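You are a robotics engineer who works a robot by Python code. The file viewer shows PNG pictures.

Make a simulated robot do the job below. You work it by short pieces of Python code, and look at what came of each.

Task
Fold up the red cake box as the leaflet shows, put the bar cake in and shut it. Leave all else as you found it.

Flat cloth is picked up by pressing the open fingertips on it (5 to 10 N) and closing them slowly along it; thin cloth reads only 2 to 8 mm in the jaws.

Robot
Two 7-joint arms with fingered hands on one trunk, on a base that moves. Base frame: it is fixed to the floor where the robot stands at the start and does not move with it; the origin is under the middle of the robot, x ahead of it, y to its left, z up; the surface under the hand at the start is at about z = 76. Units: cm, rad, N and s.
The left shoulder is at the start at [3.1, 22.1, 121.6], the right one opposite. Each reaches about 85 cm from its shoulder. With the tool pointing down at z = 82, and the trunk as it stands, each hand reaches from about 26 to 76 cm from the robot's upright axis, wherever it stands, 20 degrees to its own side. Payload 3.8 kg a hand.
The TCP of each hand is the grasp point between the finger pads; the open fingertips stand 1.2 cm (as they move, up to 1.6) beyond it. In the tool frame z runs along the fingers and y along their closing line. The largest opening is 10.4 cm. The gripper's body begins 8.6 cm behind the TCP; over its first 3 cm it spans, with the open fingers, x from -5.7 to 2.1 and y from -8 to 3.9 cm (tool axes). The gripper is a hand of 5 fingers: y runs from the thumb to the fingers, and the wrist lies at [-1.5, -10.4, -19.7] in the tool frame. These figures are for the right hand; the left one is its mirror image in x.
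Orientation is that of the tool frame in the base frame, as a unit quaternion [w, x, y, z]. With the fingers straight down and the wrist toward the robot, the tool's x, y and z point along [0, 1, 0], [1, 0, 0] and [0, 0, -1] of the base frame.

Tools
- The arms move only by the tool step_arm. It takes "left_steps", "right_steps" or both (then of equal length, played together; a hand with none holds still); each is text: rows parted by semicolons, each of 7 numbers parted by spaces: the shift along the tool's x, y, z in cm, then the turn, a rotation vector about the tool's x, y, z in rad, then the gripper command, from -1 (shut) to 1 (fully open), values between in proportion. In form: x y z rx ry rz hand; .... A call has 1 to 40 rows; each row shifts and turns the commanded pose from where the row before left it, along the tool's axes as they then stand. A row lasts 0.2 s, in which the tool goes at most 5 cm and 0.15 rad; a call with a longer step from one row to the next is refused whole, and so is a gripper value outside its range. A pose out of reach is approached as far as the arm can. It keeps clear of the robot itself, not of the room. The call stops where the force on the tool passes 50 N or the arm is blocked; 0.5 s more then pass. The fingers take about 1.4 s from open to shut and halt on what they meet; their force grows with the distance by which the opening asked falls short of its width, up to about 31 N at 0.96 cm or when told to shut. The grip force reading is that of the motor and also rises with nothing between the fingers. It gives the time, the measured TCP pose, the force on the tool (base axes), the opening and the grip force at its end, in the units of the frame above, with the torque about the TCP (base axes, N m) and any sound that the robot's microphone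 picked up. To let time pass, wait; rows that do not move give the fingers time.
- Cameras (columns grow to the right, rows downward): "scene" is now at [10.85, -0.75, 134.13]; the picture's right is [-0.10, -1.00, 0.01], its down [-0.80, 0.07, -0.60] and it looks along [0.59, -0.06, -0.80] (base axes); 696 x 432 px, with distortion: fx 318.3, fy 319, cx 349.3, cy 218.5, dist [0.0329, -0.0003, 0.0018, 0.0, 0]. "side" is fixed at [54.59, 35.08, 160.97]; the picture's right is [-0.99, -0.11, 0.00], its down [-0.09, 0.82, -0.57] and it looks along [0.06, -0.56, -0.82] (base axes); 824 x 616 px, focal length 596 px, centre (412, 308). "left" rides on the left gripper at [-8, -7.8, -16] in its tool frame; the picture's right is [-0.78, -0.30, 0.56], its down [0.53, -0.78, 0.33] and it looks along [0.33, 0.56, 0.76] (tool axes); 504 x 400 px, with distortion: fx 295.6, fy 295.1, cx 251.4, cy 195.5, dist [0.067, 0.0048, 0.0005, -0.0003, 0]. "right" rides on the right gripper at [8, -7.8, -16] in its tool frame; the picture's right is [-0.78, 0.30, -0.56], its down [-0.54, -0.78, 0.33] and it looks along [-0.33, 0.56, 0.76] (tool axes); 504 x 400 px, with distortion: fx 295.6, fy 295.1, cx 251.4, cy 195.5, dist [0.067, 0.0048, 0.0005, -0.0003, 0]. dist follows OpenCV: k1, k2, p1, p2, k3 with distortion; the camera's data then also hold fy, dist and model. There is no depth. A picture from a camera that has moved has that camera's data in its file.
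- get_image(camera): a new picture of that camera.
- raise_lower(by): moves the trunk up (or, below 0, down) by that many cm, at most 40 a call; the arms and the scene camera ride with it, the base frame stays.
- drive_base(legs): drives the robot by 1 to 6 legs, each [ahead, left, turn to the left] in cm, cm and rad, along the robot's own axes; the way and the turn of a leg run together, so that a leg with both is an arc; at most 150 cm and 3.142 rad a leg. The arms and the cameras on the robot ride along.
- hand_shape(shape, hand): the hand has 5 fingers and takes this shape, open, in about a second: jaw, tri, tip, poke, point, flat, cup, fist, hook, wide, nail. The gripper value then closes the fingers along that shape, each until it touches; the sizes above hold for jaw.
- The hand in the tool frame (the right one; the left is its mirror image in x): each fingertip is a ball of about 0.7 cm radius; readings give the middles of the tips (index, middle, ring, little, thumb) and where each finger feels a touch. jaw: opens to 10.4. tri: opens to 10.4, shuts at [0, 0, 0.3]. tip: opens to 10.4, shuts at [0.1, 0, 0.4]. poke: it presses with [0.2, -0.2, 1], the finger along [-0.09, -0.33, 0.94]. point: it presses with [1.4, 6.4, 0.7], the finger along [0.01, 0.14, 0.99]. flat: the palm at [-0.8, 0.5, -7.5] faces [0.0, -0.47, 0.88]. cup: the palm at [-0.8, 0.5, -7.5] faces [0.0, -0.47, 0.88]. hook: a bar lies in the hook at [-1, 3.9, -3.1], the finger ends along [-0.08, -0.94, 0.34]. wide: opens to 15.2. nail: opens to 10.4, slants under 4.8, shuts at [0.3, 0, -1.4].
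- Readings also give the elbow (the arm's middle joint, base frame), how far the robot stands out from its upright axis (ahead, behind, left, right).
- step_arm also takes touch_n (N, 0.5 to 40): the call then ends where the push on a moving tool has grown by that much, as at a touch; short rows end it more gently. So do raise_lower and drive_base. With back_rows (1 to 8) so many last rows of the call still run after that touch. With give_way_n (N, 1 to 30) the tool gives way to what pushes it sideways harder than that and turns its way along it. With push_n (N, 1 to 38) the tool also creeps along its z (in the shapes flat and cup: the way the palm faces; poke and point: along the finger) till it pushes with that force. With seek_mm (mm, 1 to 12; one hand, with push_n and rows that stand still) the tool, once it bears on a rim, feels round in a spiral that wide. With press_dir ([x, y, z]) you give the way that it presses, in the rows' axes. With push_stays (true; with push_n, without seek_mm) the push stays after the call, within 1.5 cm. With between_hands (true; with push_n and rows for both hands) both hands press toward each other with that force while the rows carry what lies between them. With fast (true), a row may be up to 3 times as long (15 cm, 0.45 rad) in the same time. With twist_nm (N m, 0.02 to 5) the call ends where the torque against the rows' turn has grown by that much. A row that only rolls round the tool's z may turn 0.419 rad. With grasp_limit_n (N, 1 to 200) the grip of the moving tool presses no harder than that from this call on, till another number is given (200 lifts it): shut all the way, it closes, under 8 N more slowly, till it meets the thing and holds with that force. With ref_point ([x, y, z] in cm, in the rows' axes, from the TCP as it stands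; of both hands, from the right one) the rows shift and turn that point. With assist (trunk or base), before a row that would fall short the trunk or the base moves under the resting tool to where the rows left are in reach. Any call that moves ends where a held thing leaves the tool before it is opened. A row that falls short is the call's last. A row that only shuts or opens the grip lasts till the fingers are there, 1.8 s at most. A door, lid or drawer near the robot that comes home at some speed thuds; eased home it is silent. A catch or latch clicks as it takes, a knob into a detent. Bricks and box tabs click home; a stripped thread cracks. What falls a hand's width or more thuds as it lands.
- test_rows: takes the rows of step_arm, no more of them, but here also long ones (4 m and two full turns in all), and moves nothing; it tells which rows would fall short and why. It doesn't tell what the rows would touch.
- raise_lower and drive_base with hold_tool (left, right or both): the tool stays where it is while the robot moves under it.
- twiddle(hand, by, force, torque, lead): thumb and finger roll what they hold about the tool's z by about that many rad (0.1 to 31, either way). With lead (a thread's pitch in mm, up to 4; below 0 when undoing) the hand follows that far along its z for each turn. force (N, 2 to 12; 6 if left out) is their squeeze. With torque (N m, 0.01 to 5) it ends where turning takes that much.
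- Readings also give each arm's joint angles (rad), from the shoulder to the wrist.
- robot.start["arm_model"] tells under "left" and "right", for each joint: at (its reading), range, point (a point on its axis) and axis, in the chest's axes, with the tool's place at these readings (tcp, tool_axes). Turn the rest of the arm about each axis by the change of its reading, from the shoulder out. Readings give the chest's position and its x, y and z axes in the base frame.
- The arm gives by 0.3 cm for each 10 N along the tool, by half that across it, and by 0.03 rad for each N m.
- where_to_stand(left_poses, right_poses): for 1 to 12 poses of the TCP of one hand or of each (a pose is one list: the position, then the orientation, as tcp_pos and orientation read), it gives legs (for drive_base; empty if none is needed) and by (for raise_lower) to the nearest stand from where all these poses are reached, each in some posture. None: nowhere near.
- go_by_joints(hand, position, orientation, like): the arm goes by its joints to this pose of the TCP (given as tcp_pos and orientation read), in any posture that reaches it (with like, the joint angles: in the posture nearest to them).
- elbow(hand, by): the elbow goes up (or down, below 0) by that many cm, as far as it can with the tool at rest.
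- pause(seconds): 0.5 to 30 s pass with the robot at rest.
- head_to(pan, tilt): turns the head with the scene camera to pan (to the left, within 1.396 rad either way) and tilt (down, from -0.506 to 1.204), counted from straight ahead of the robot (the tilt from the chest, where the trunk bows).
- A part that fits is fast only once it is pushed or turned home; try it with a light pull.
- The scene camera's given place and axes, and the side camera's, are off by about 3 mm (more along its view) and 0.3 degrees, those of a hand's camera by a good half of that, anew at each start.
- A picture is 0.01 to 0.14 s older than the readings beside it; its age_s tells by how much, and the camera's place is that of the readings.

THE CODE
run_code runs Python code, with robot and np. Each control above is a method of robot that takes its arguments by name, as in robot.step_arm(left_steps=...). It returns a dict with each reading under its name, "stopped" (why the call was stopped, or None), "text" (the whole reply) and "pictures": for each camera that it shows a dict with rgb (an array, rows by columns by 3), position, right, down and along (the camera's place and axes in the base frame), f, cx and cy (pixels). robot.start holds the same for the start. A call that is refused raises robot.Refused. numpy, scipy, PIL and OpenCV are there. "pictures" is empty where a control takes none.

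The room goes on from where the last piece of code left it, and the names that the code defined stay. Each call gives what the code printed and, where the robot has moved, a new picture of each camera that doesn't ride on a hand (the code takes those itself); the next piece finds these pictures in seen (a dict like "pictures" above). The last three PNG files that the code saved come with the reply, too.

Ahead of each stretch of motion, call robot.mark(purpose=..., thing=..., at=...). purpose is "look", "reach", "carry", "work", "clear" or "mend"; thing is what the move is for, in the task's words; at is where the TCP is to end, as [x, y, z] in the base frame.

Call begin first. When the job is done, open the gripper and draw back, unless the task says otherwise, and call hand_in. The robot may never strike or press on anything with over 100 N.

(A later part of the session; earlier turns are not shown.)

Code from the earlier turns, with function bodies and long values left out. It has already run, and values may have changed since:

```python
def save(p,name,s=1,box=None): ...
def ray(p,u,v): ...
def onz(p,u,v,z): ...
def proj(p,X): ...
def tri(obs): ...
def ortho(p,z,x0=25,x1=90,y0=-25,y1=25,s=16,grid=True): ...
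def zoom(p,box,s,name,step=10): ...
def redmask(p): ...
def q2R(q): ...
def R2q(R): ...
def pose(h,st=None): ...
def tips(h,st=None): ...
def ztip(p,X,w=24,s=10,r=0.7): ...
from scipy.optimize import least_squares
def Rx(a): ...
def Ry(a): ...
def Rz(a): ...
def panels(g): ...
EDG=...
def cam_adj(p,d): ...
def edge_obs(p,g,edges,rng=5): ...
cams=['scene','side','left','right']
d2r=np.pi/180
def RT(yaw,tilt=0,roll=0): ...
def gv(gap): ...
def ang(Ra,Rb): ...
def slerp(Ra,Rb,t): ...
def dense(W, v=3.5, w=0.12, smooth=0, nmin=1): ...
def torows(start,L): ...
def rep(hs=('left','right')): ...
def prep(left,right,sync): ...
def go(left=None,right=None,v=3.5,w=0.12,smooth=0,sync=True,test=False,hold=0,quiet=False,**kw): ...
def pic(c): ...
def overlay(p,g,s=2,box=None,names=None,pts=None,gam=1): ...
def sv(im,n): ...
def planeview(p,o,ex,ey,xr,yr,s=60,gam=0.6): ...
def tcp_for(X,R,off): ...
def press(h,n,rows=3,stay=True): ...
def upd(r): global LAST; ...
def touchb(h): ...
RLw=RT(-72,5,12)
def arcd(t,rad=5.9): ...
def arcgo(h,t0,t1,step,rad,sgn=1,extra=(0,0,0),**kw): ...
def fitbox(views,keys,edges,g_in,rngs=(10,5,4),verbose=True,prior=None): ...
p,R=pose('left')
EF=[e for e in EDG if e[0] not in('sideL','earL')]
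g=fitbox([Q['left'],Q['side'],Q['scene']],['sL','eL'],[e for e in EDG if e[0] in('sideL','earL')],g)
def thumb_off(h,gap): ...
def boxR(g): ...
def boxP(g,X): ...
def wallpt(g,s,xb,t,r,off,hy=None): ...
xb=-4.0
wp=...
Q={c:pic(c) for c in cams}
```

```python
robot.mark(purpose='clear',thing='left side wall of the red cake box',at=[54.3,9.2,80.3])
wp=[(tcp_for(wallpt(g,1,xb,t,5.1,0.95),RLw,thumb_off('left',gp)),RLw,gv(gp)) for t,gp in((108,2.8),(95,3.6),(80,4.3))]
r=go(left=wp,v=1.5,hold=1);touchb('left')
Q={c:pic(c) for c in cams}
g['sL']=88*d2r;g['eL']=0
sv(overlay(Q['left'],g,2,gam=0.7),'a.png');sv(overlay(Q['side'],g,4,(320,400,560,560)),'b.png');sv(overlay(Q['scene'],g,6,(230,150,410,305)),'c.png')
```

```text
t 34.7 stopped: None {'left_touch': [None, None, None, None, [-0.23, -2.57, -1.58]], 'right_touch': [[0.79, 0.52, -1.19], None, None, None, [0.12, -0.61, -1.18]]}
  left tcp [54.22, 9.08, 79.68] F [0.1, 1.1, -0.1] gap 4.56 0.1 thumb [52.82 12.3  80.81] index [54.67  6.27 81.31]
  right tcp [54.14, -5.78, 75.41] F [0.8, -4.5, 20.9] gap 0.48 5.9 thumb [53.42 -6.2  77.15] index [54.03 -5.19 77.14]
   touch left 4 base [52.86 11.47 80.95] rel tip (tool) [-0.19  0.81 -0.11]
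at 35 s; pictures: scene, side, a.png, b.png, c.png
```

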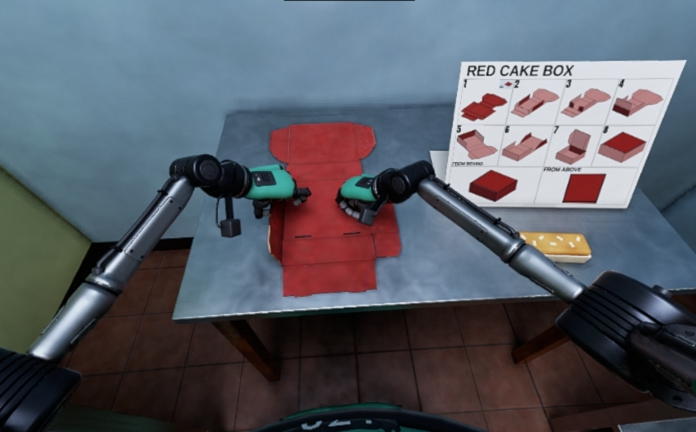

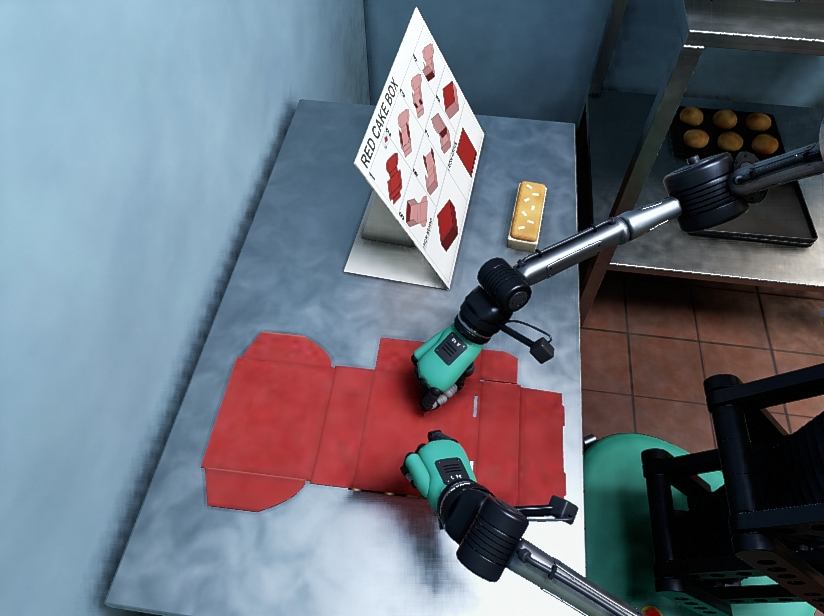

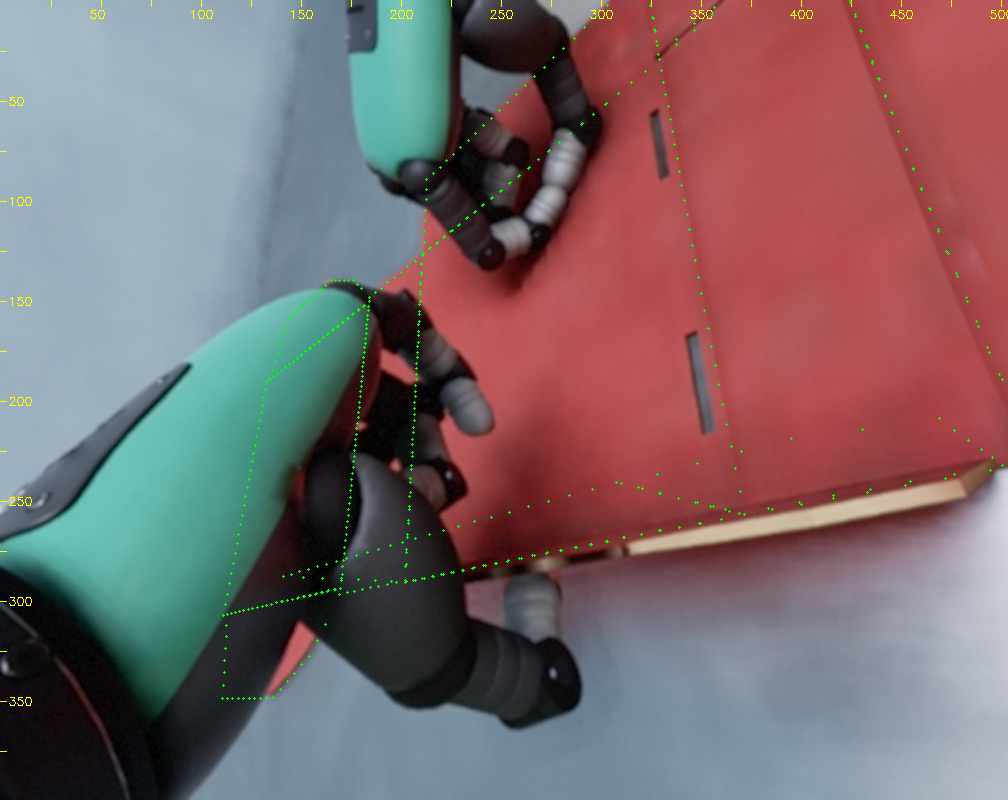

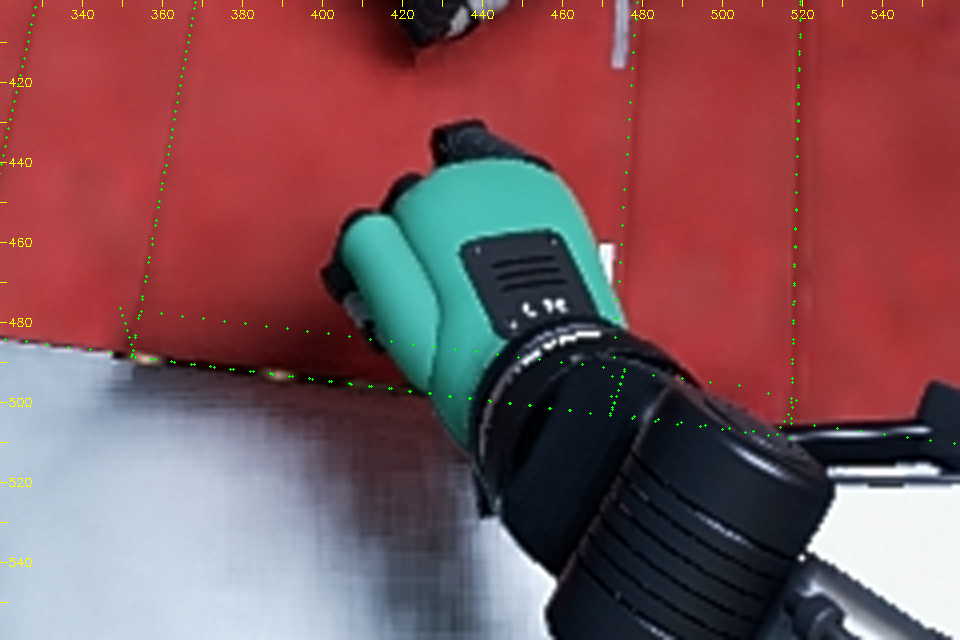

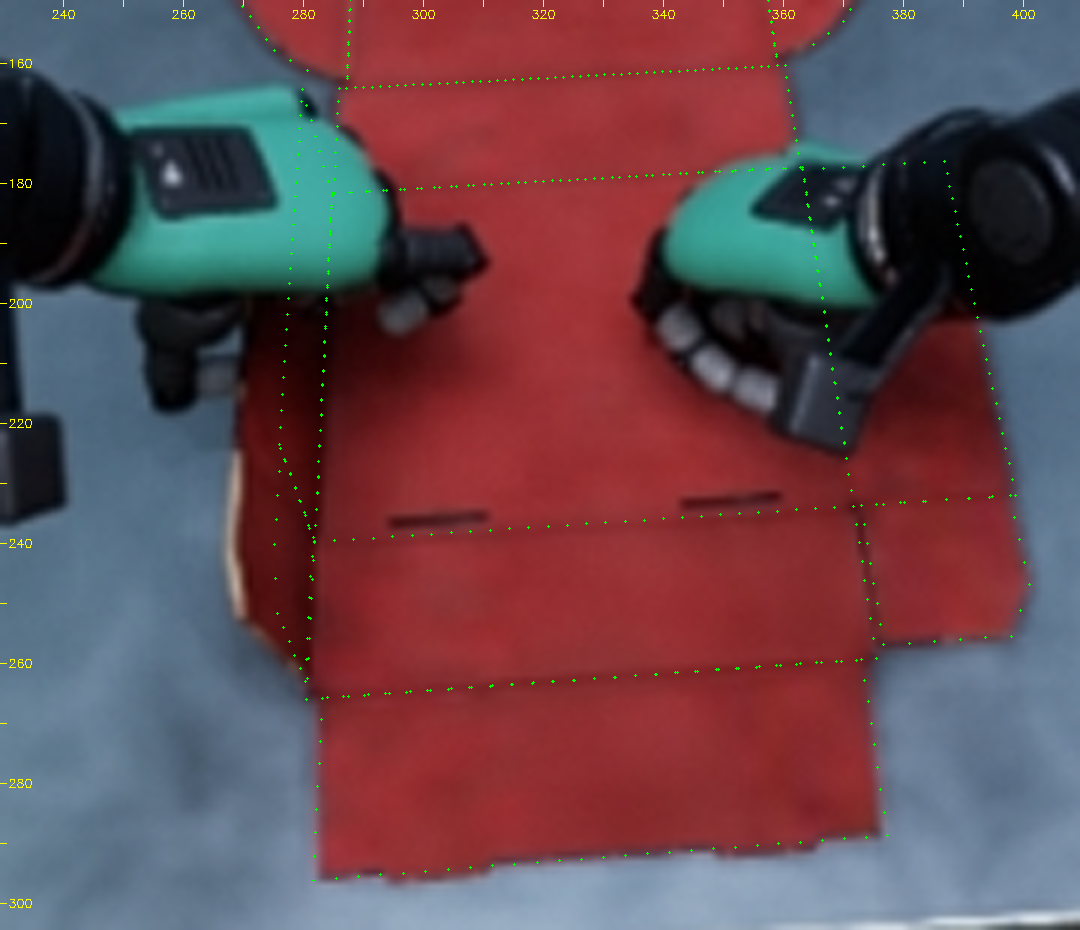

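```python
def angfrom(p,u,v,g,key,panel,vi,lo,hi):
    best=None
    for a in np.arange(lo,hi,0.5):
        gg=dict(g);gg[key]=a*d2r;e=np.linalg.norm(proj(p,panels(gg)[panel][vi])-[u,v])
        if best is None or e<best[1]:best=(a,round(e,1))
    return best
wp=[(tcp_for(wallpt(g,1,xb,t,5.1,0.85),RLw,thumb_off('left',4.3)),) for t in(66,54)]
r=go(left=wp,v=1.5,hold=2);touchb('left')
Q={c:pic(c) for c in cams}
g['sL']=60*d2r;g['eL']=0
sv(overlay(Q['left'],g,2,gam=0.7),'a.png');sv(overlay(Q['scene'],g,6,(230,150,410,305)),'c.png')
g=fitbox([Q['left'],Q['side'],Q['scene']],['sL'],[e for e in EDG if e[0] in('sideL','earL')],g)
```

```text
t 35.7 stopped: None {'right_touch': [[0.67, 0.42, -1.23], None, None, None, [0.13, -0.55, -1.18]]}
  left tcp [54.45, 11.06, 78.62] F [-0.6, 0.0, -0.2] gap 4.37 0.0 thumb [53.15 13.77 79.83] index [54.9   8.25 80.25]
  right tcp [54.14, -5.78, 75.41] F [-0.4, -3.8, 21.7] gap 0.48 5.6 thumb [53.42 -6.2  77.15] index [54.03 -5.19 77.14]
fit 5.0 [7, 24, 22] {'sL': 58.84}
at 36 s; pictures: scene, side, a.png, c.png
```

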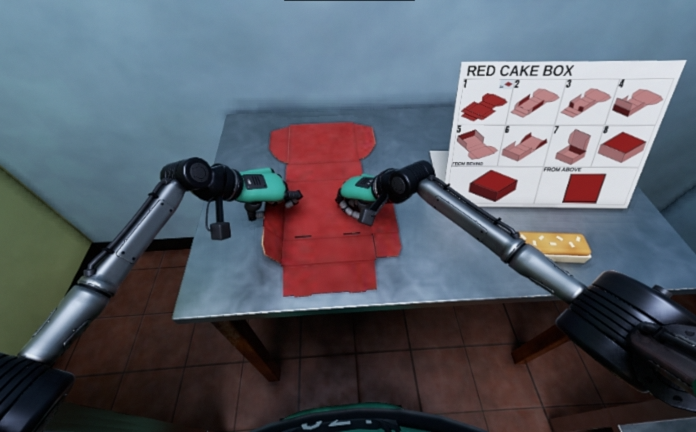

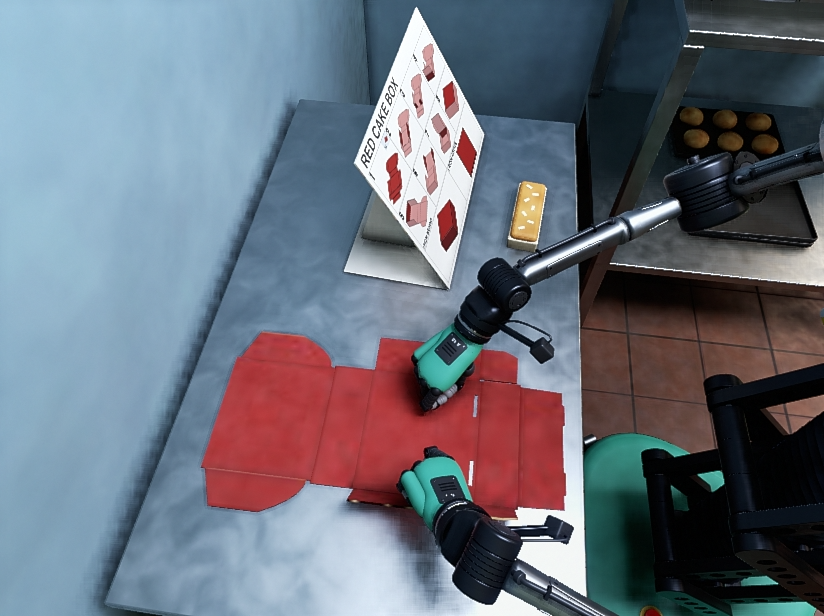

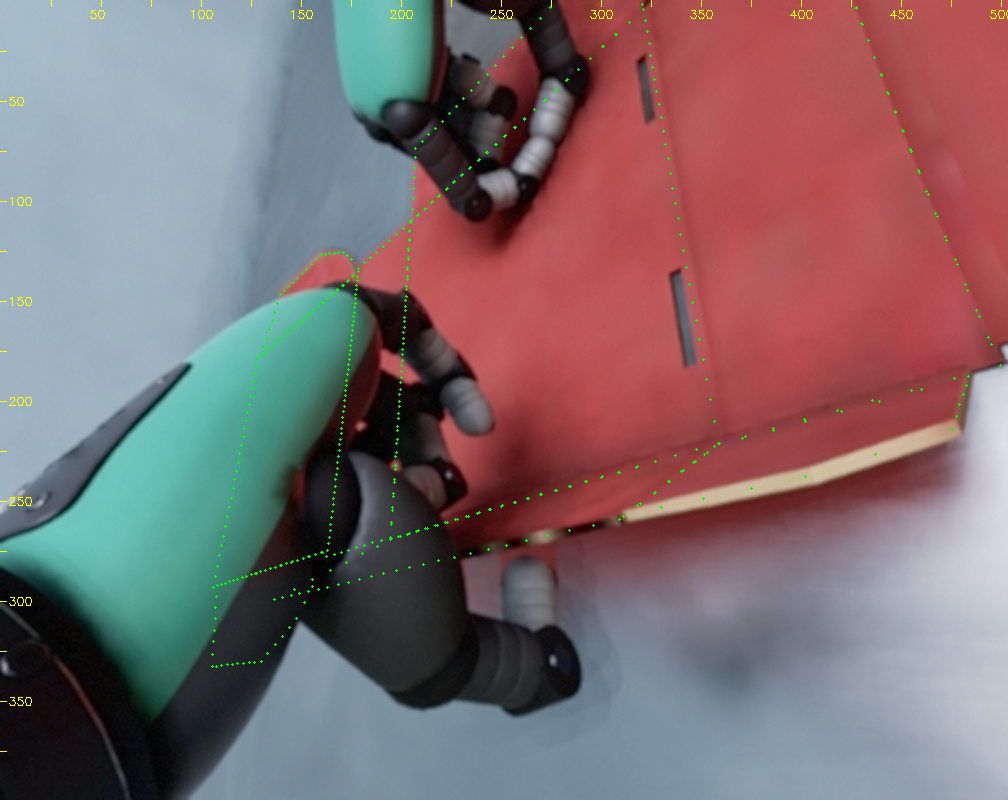

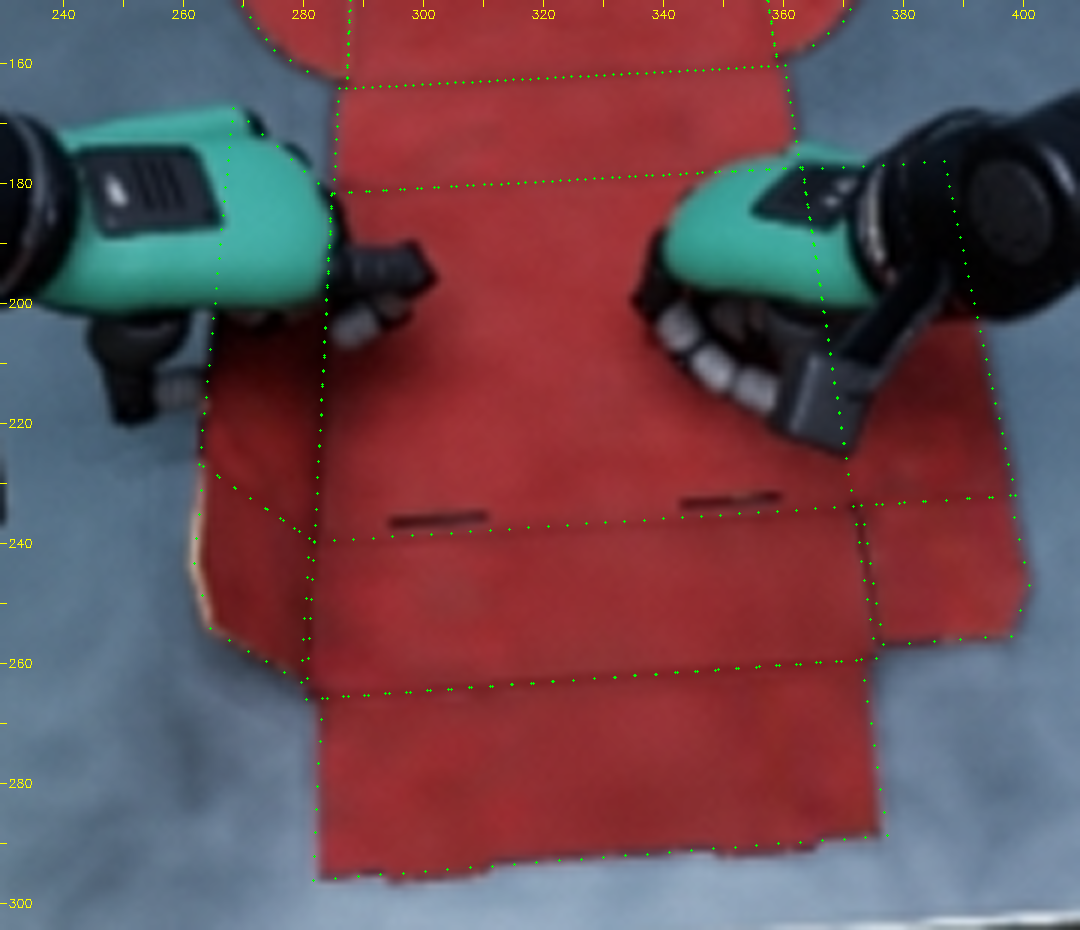

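```python
def offn(t):
    a=t*d2r; return max(0.72,0.68*np.sin(a)-0.73*np.cos(a))+0.12
def wallwp(h,s,R,ts,xb,r,gap,hy=None,gg=None):
    out=[]
    for t in ts:
        gp=gap(t) if callable(gap) else gap
        out.append((tcp_for(wallpt(gg or g,s,xb(t) if callable(xb) else xb,t,r(t) if callable(r) else r,offn(t),hy),R,thumb_off(h,gp)),R,gv(gp)))
    return out
robot.mark(purpose='work',thing='left side wall of the red cake box: crease it flat so that it stands',at=[51.8,4.4,76.4])
gapf=lambda t:np.interp(t,[60,120],[4.3,1.6]);rf=lambda t:np.interp(t,[60,110,170],[5.0,5.0,4.4])
wp=[(tcp_for(wallpt(g,1,-6.2,52,5.0,0.9),RLw,thumb_off('left',4.3)),)]+wallwp('left',1,RLw,(62,75,88,101,114,126),-6.3,rf,gapf)
r=go(left=wp,v=1.5,quiet=True)
r=go(left=wallwp('left',1,RLw,(135,144,153,162,168,173,177),-6.3,rf,1.6),v=0.8,touch_n=9,sync=False,hold=2);touchb('left')
Q={c:pic(c) for c in cams}
g['sL']=172*d2r
sv(overlay(Q['left'],g,2,gam=0.7),'a.png');sv(overlay(Q['right'],g,2,gam=0.7),'b.png')
```

```text
t 38.6 stopped: stopped in row 2 (left hand): the held thing left the tool; the commanded pose is now the measured one {'left_touch': [None, None, None, None, [-0.79, -1.36, -0.71]], 'right_touch': [[0.68, 0.47, -1.21], None, None, None, [0.17, -0.59, -1.13]]}
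  left tcp [51.86, 6.64, 79.72] F [0.3, 0.3, 2.0] gap 1.64 0.1 thumb [50.73  8.3  81.03] index [51.8   5.11 80.95]
  right tcp [54.14, -5.78, 75.41] F [0.7, -3.5, 21.0] gap 0.48 5.4 thumb [53.42 -6.2  77.15] index [54.03 -5.19 77.14]
   touch left 4 base [50.55  7.69 80.13] rel tip (tool) [-0.55  0.45  0.85]
at 39 s; pictures: scene, side, a.png, b.png
```

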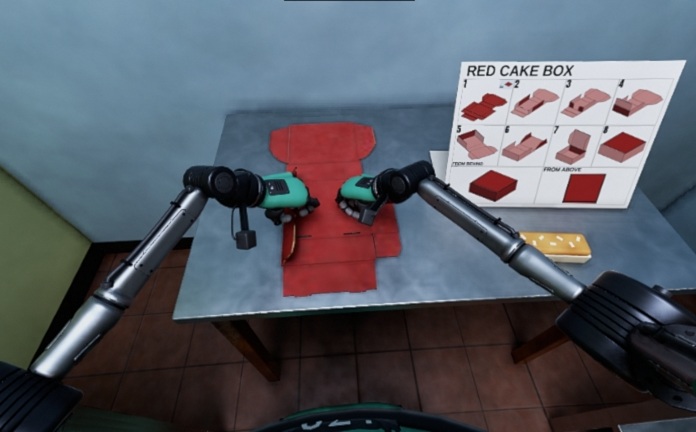

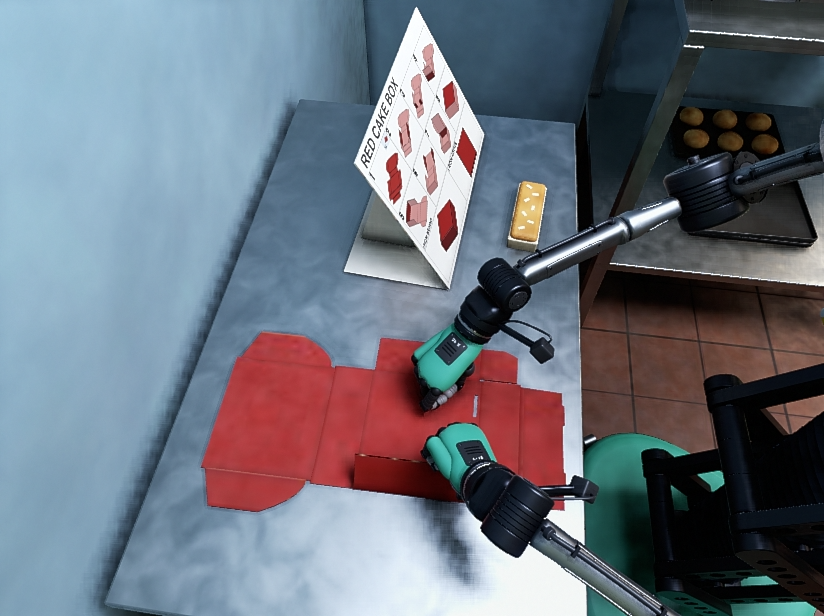

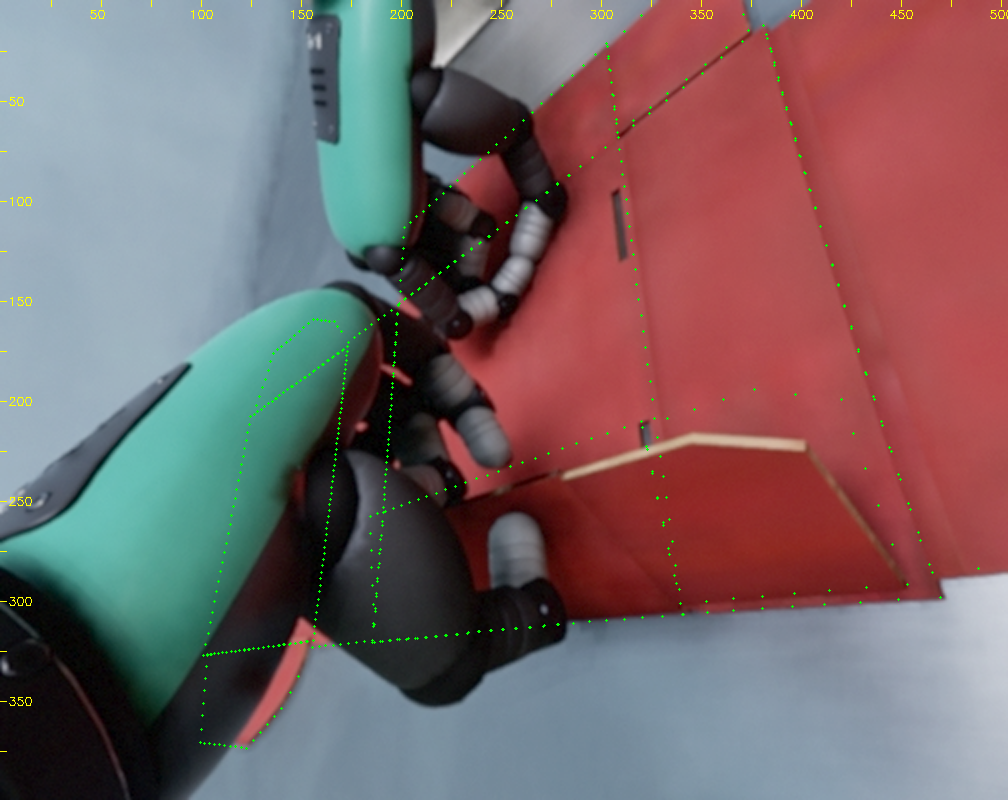

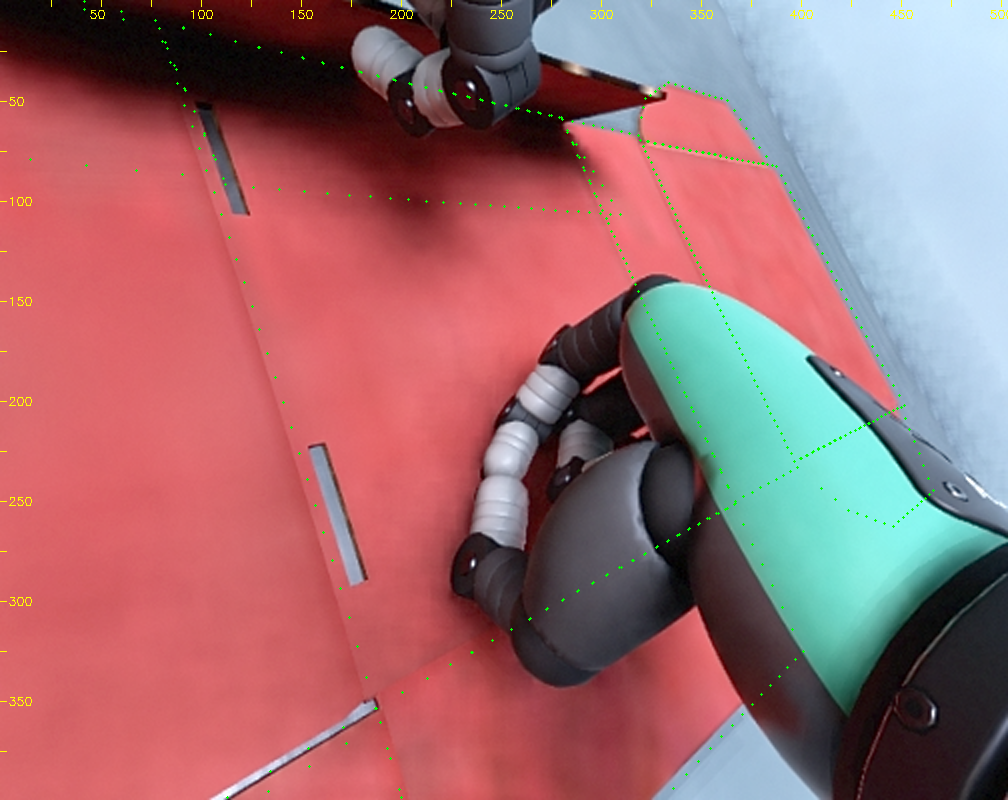

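```python
r=go(left=wallwp('left',1,RLw,(128,136,144,153,162,168,173,177),-6.3,rf,1.6),v=0.8,touch_n=9,hold=2);touchb('left')
Q={c:pic(c) for c in cams}
g['sL']=172*d2r
sv(overlay(Q['left'],g,2,gam=0.7),'a.png');sv(overlay(Q['right'],g,2,gam=0.7),'b.png')
```

```text
t 40.4 stopped: stopped in row 5 (left hand): the force on the tool changed by as much as was asked; the commanded pose now lies on the row's line, as far along as the tool got {'left_touch': [None, None, None, None, [-0.83, -1.22, -0.65]], 'right_touch': [[0.78, 0.45, -1.24], None, None, None, [0.12, -0.63, -1.18]]}
  left tcp [51.74, 5.71, 78.82] F [0.6, 3.5, 3.4] gap 1.59 0.1 thumb [50.7   7.31 79.98] index [51.67  4.17 80.05]
  right tcp [54.14, -5.78, 75.41] F [-0.3, -4.9, 21.1] gap 0.48 5.3 thumb [53.44 -6.26 77.19] index [54.03 -5.19 77.14]
   touch left 4 base [50.45  6.61 79.18] rel tip (tool) [-0.62  0.52  0.74]
at 40 s; pictures: scene, side, a.png, b.png
```

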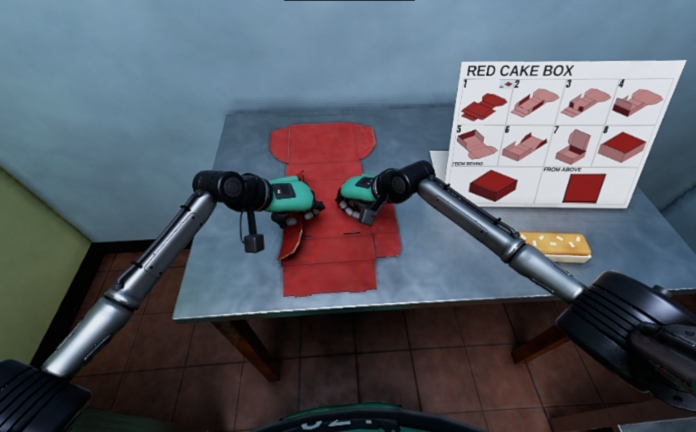

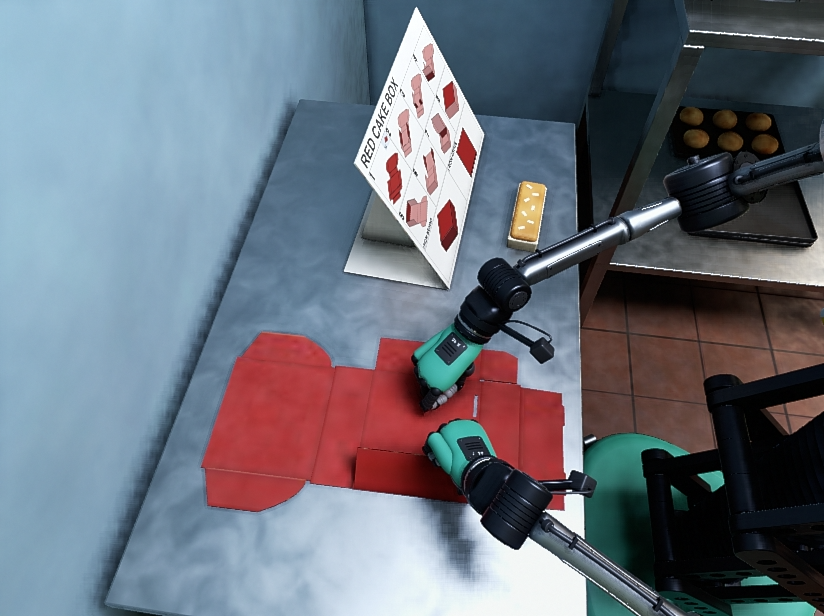

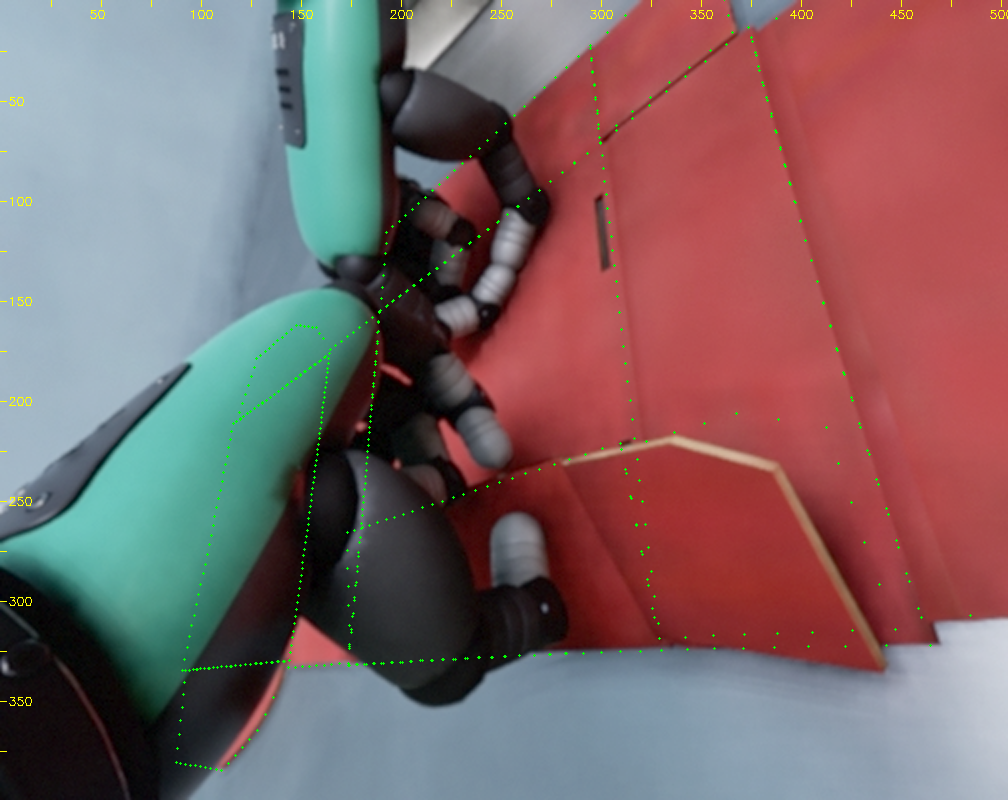

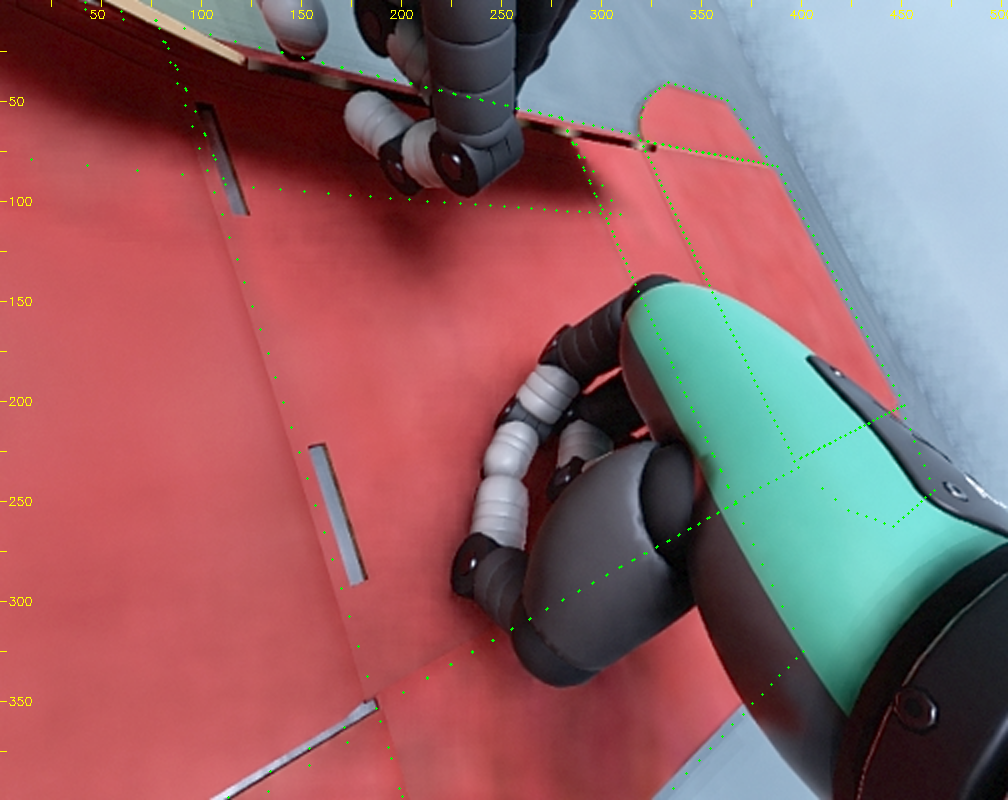

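```python
for i in range(2):
    upd(robot.pause(seconds=2));rep(('left',))
Q={c:pic(c) for c in cams}
g['sL']=139*d2r;g['eL']=-12*d2r
sv(overlay(Q['left'],g,4,(230,190,504,360),gam=0.7),'a.png');sv(overlay(Q['scene'],g,10,(255,190,345,280)),'b.png')
```

```text
t 42.4 stopped: None {'left_touch': [None, None, None, None, [-0.75, -0.99, -0.82]], 'right_touch': [[0.76, 0.47, -1.15], None, None, None, [0.11, -0.52, -1.2]]}
  left tcp [51.68, 5.57, 78.59] F [-0.1, 2.9, 3.2] gap 1.5 0.1 thumb [50.56  6.95 79.87] index [51.61  4.03 79.82]
t 44.4 stopped: None {'left_touch': [None, None, None, None, [-0.79, -1.07, -0.82]], 'right_touch': [[0.54, 0.58, -1.23], None, None, None, [0.08, -0.61, -1.21]]}
  left tcp [51.79, 5.56, 78.74] F [-0.1, 2.4, 2.9] gap 1.52 0.1 thumb [50.83  7.04 80.06] index [51.72  4.02 79.97]
at 44 s; pictures: scene, side, a.png, b.png
```

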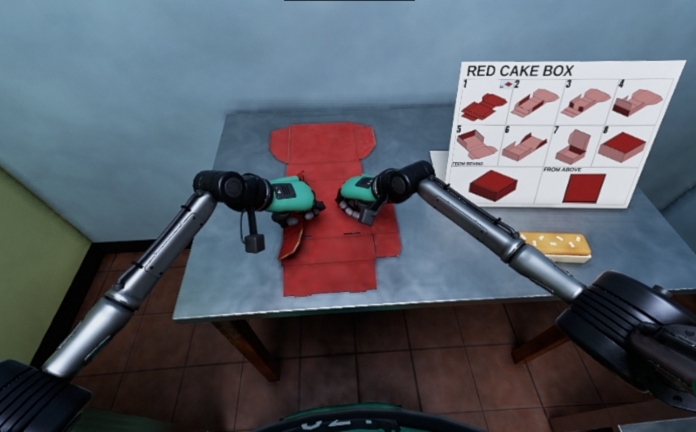

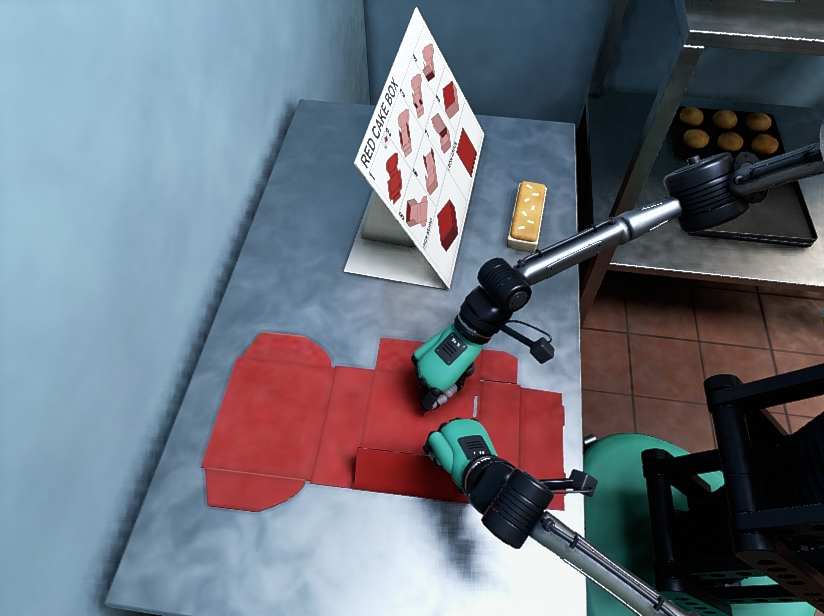

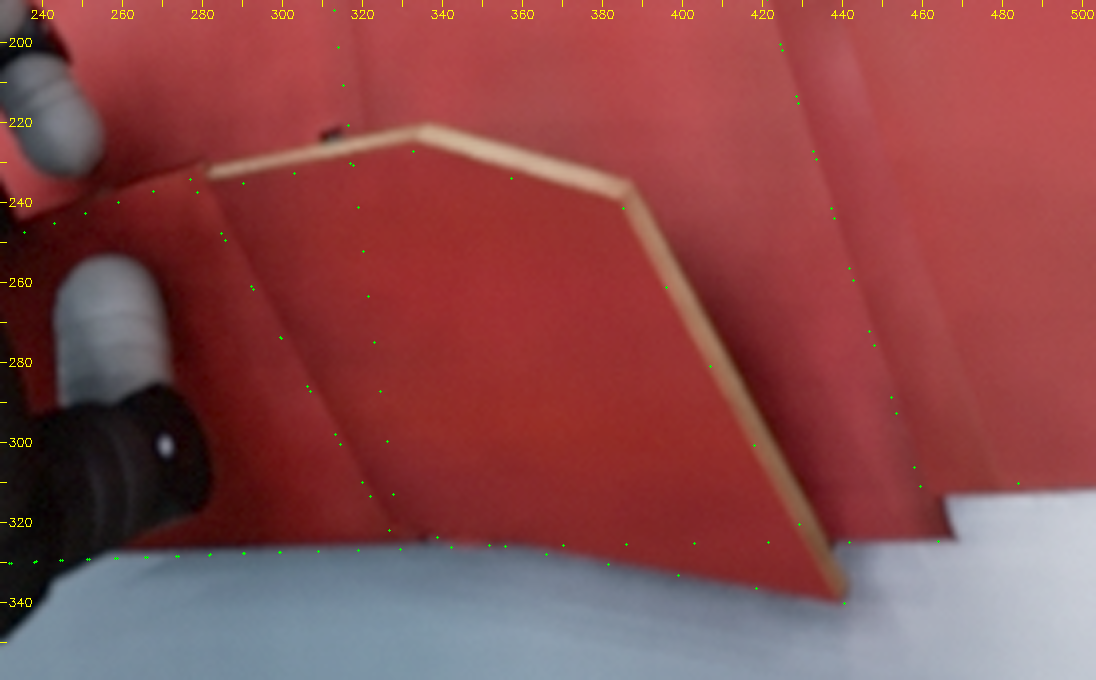

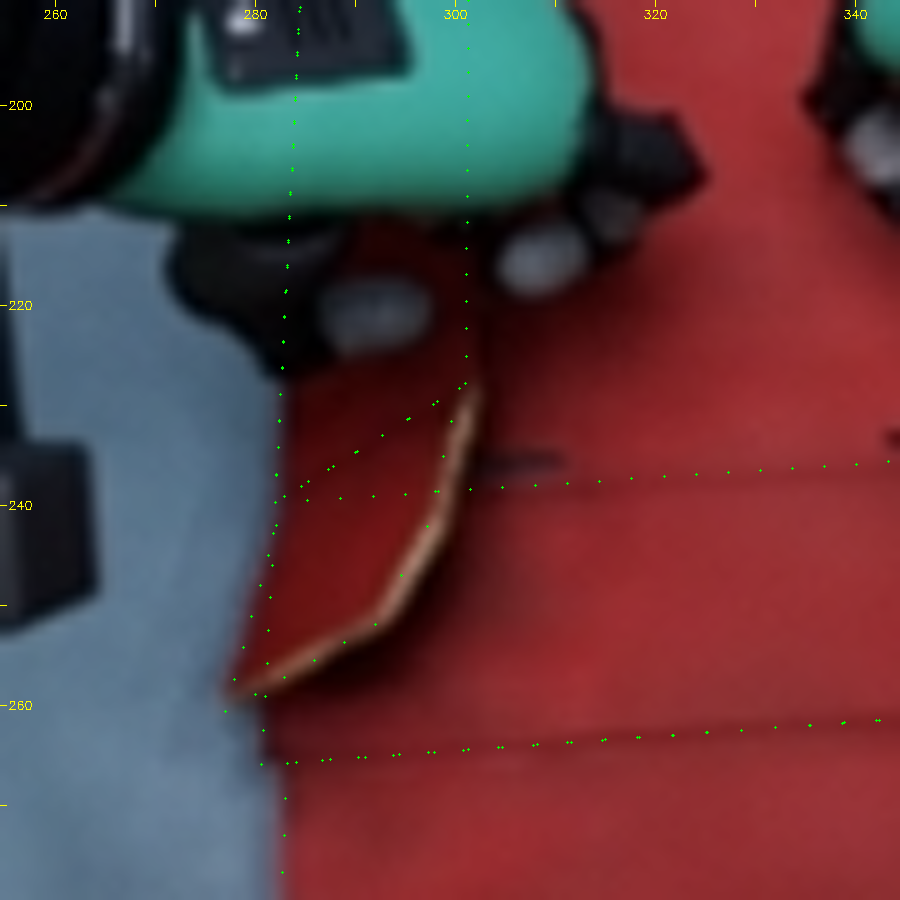

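```python
robot.mark(purpose='clear',thing='left side wall of the red cake box',at=[52,9.5,83])
wp=wallwp('left',1,RLw,(125,108,92,78),-6.3,5.0,lambda t:np.interp(t,[78,130],[3.6,1.6]))
wp+=[(tcp_for(wallpt(g,1,-6.3,70,6.2,1.3),RLw,thumb_off('left',3.6)),),(tcp_for([51,12.8,84.0],RLw,thumb_off('left',3.6)),)]
r=go(left=wp,v=1.8,smooth=1,quiet=True)
print(r['stopped'])
robot.mark(purpose='reach',thing='floor panel (hold down) and right side wall edge of the red cake box',at=[54.3,-13.9,76.1])
RLh=RT(-45,2);RRw=RT(72,5,-12)
pl,Rl=pose('left');pr,Rr=pose('right')
tR=tcp_for([53,-16.7,77.3],RRw,thumb_off('right',4.3))
r=go(left=[([53,6.3,82.8],slerp(Rl,RLh,.6),gv(0.4)),([54,5.8,79],RLh),([54,5.8,76.0],)],
     right=[(pr+[0,-2.5,2.5],slerp(Rr,RRw,.3),gv(2.5)),(tR+[0,0.5,1.6],RRw,gv(4.3)),(tR,)],v=[2,2,1.2],smooth=1,hold=1)
Q={c:pic(c) for c in cams}
g['sL']=70*d2r;g['eL']=-4*d2r
g=fitbox([Q['side'],Q['scene'],Q['right']],['cx','cy','yaw'],EF,g)
sv(overlay(Q['right'],g,2,gam=0.7),'a.png');sv(overlay(Q['scene'],g,6,(230,150,410,305)),'b.png');sv(overlay(Q['left'],g,2,gam=0.7),'c.png')
```

```text
None
t 48.9 stopped: None {'right_touch': [[0.5, 2.59, -0.72], None, None, None, [0.44, -3.1, -0.83]]}
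  left tcp [53.51, 5.84, 76.02] F [-0.2, 0.8, -0.3] gap 0.36 0.1 thumb [52.66  6.42 77.51] index [53.89  4.99 77.43]
  right tcp [54.4, -13.77, 75.49] F [-2.9, 0.8, 14.2] gap 4.4 0.0 thumb [ 53.13 -16.47  76.69] index [ 54.95 -11.    77.05]
fit 47.0 [107, 109, 50] {'cx': 57.05, 'cy': 0.29, 'yaw': -0.14}
at 49 s; pictures: scene, side, a.png, b.png, c.png
```

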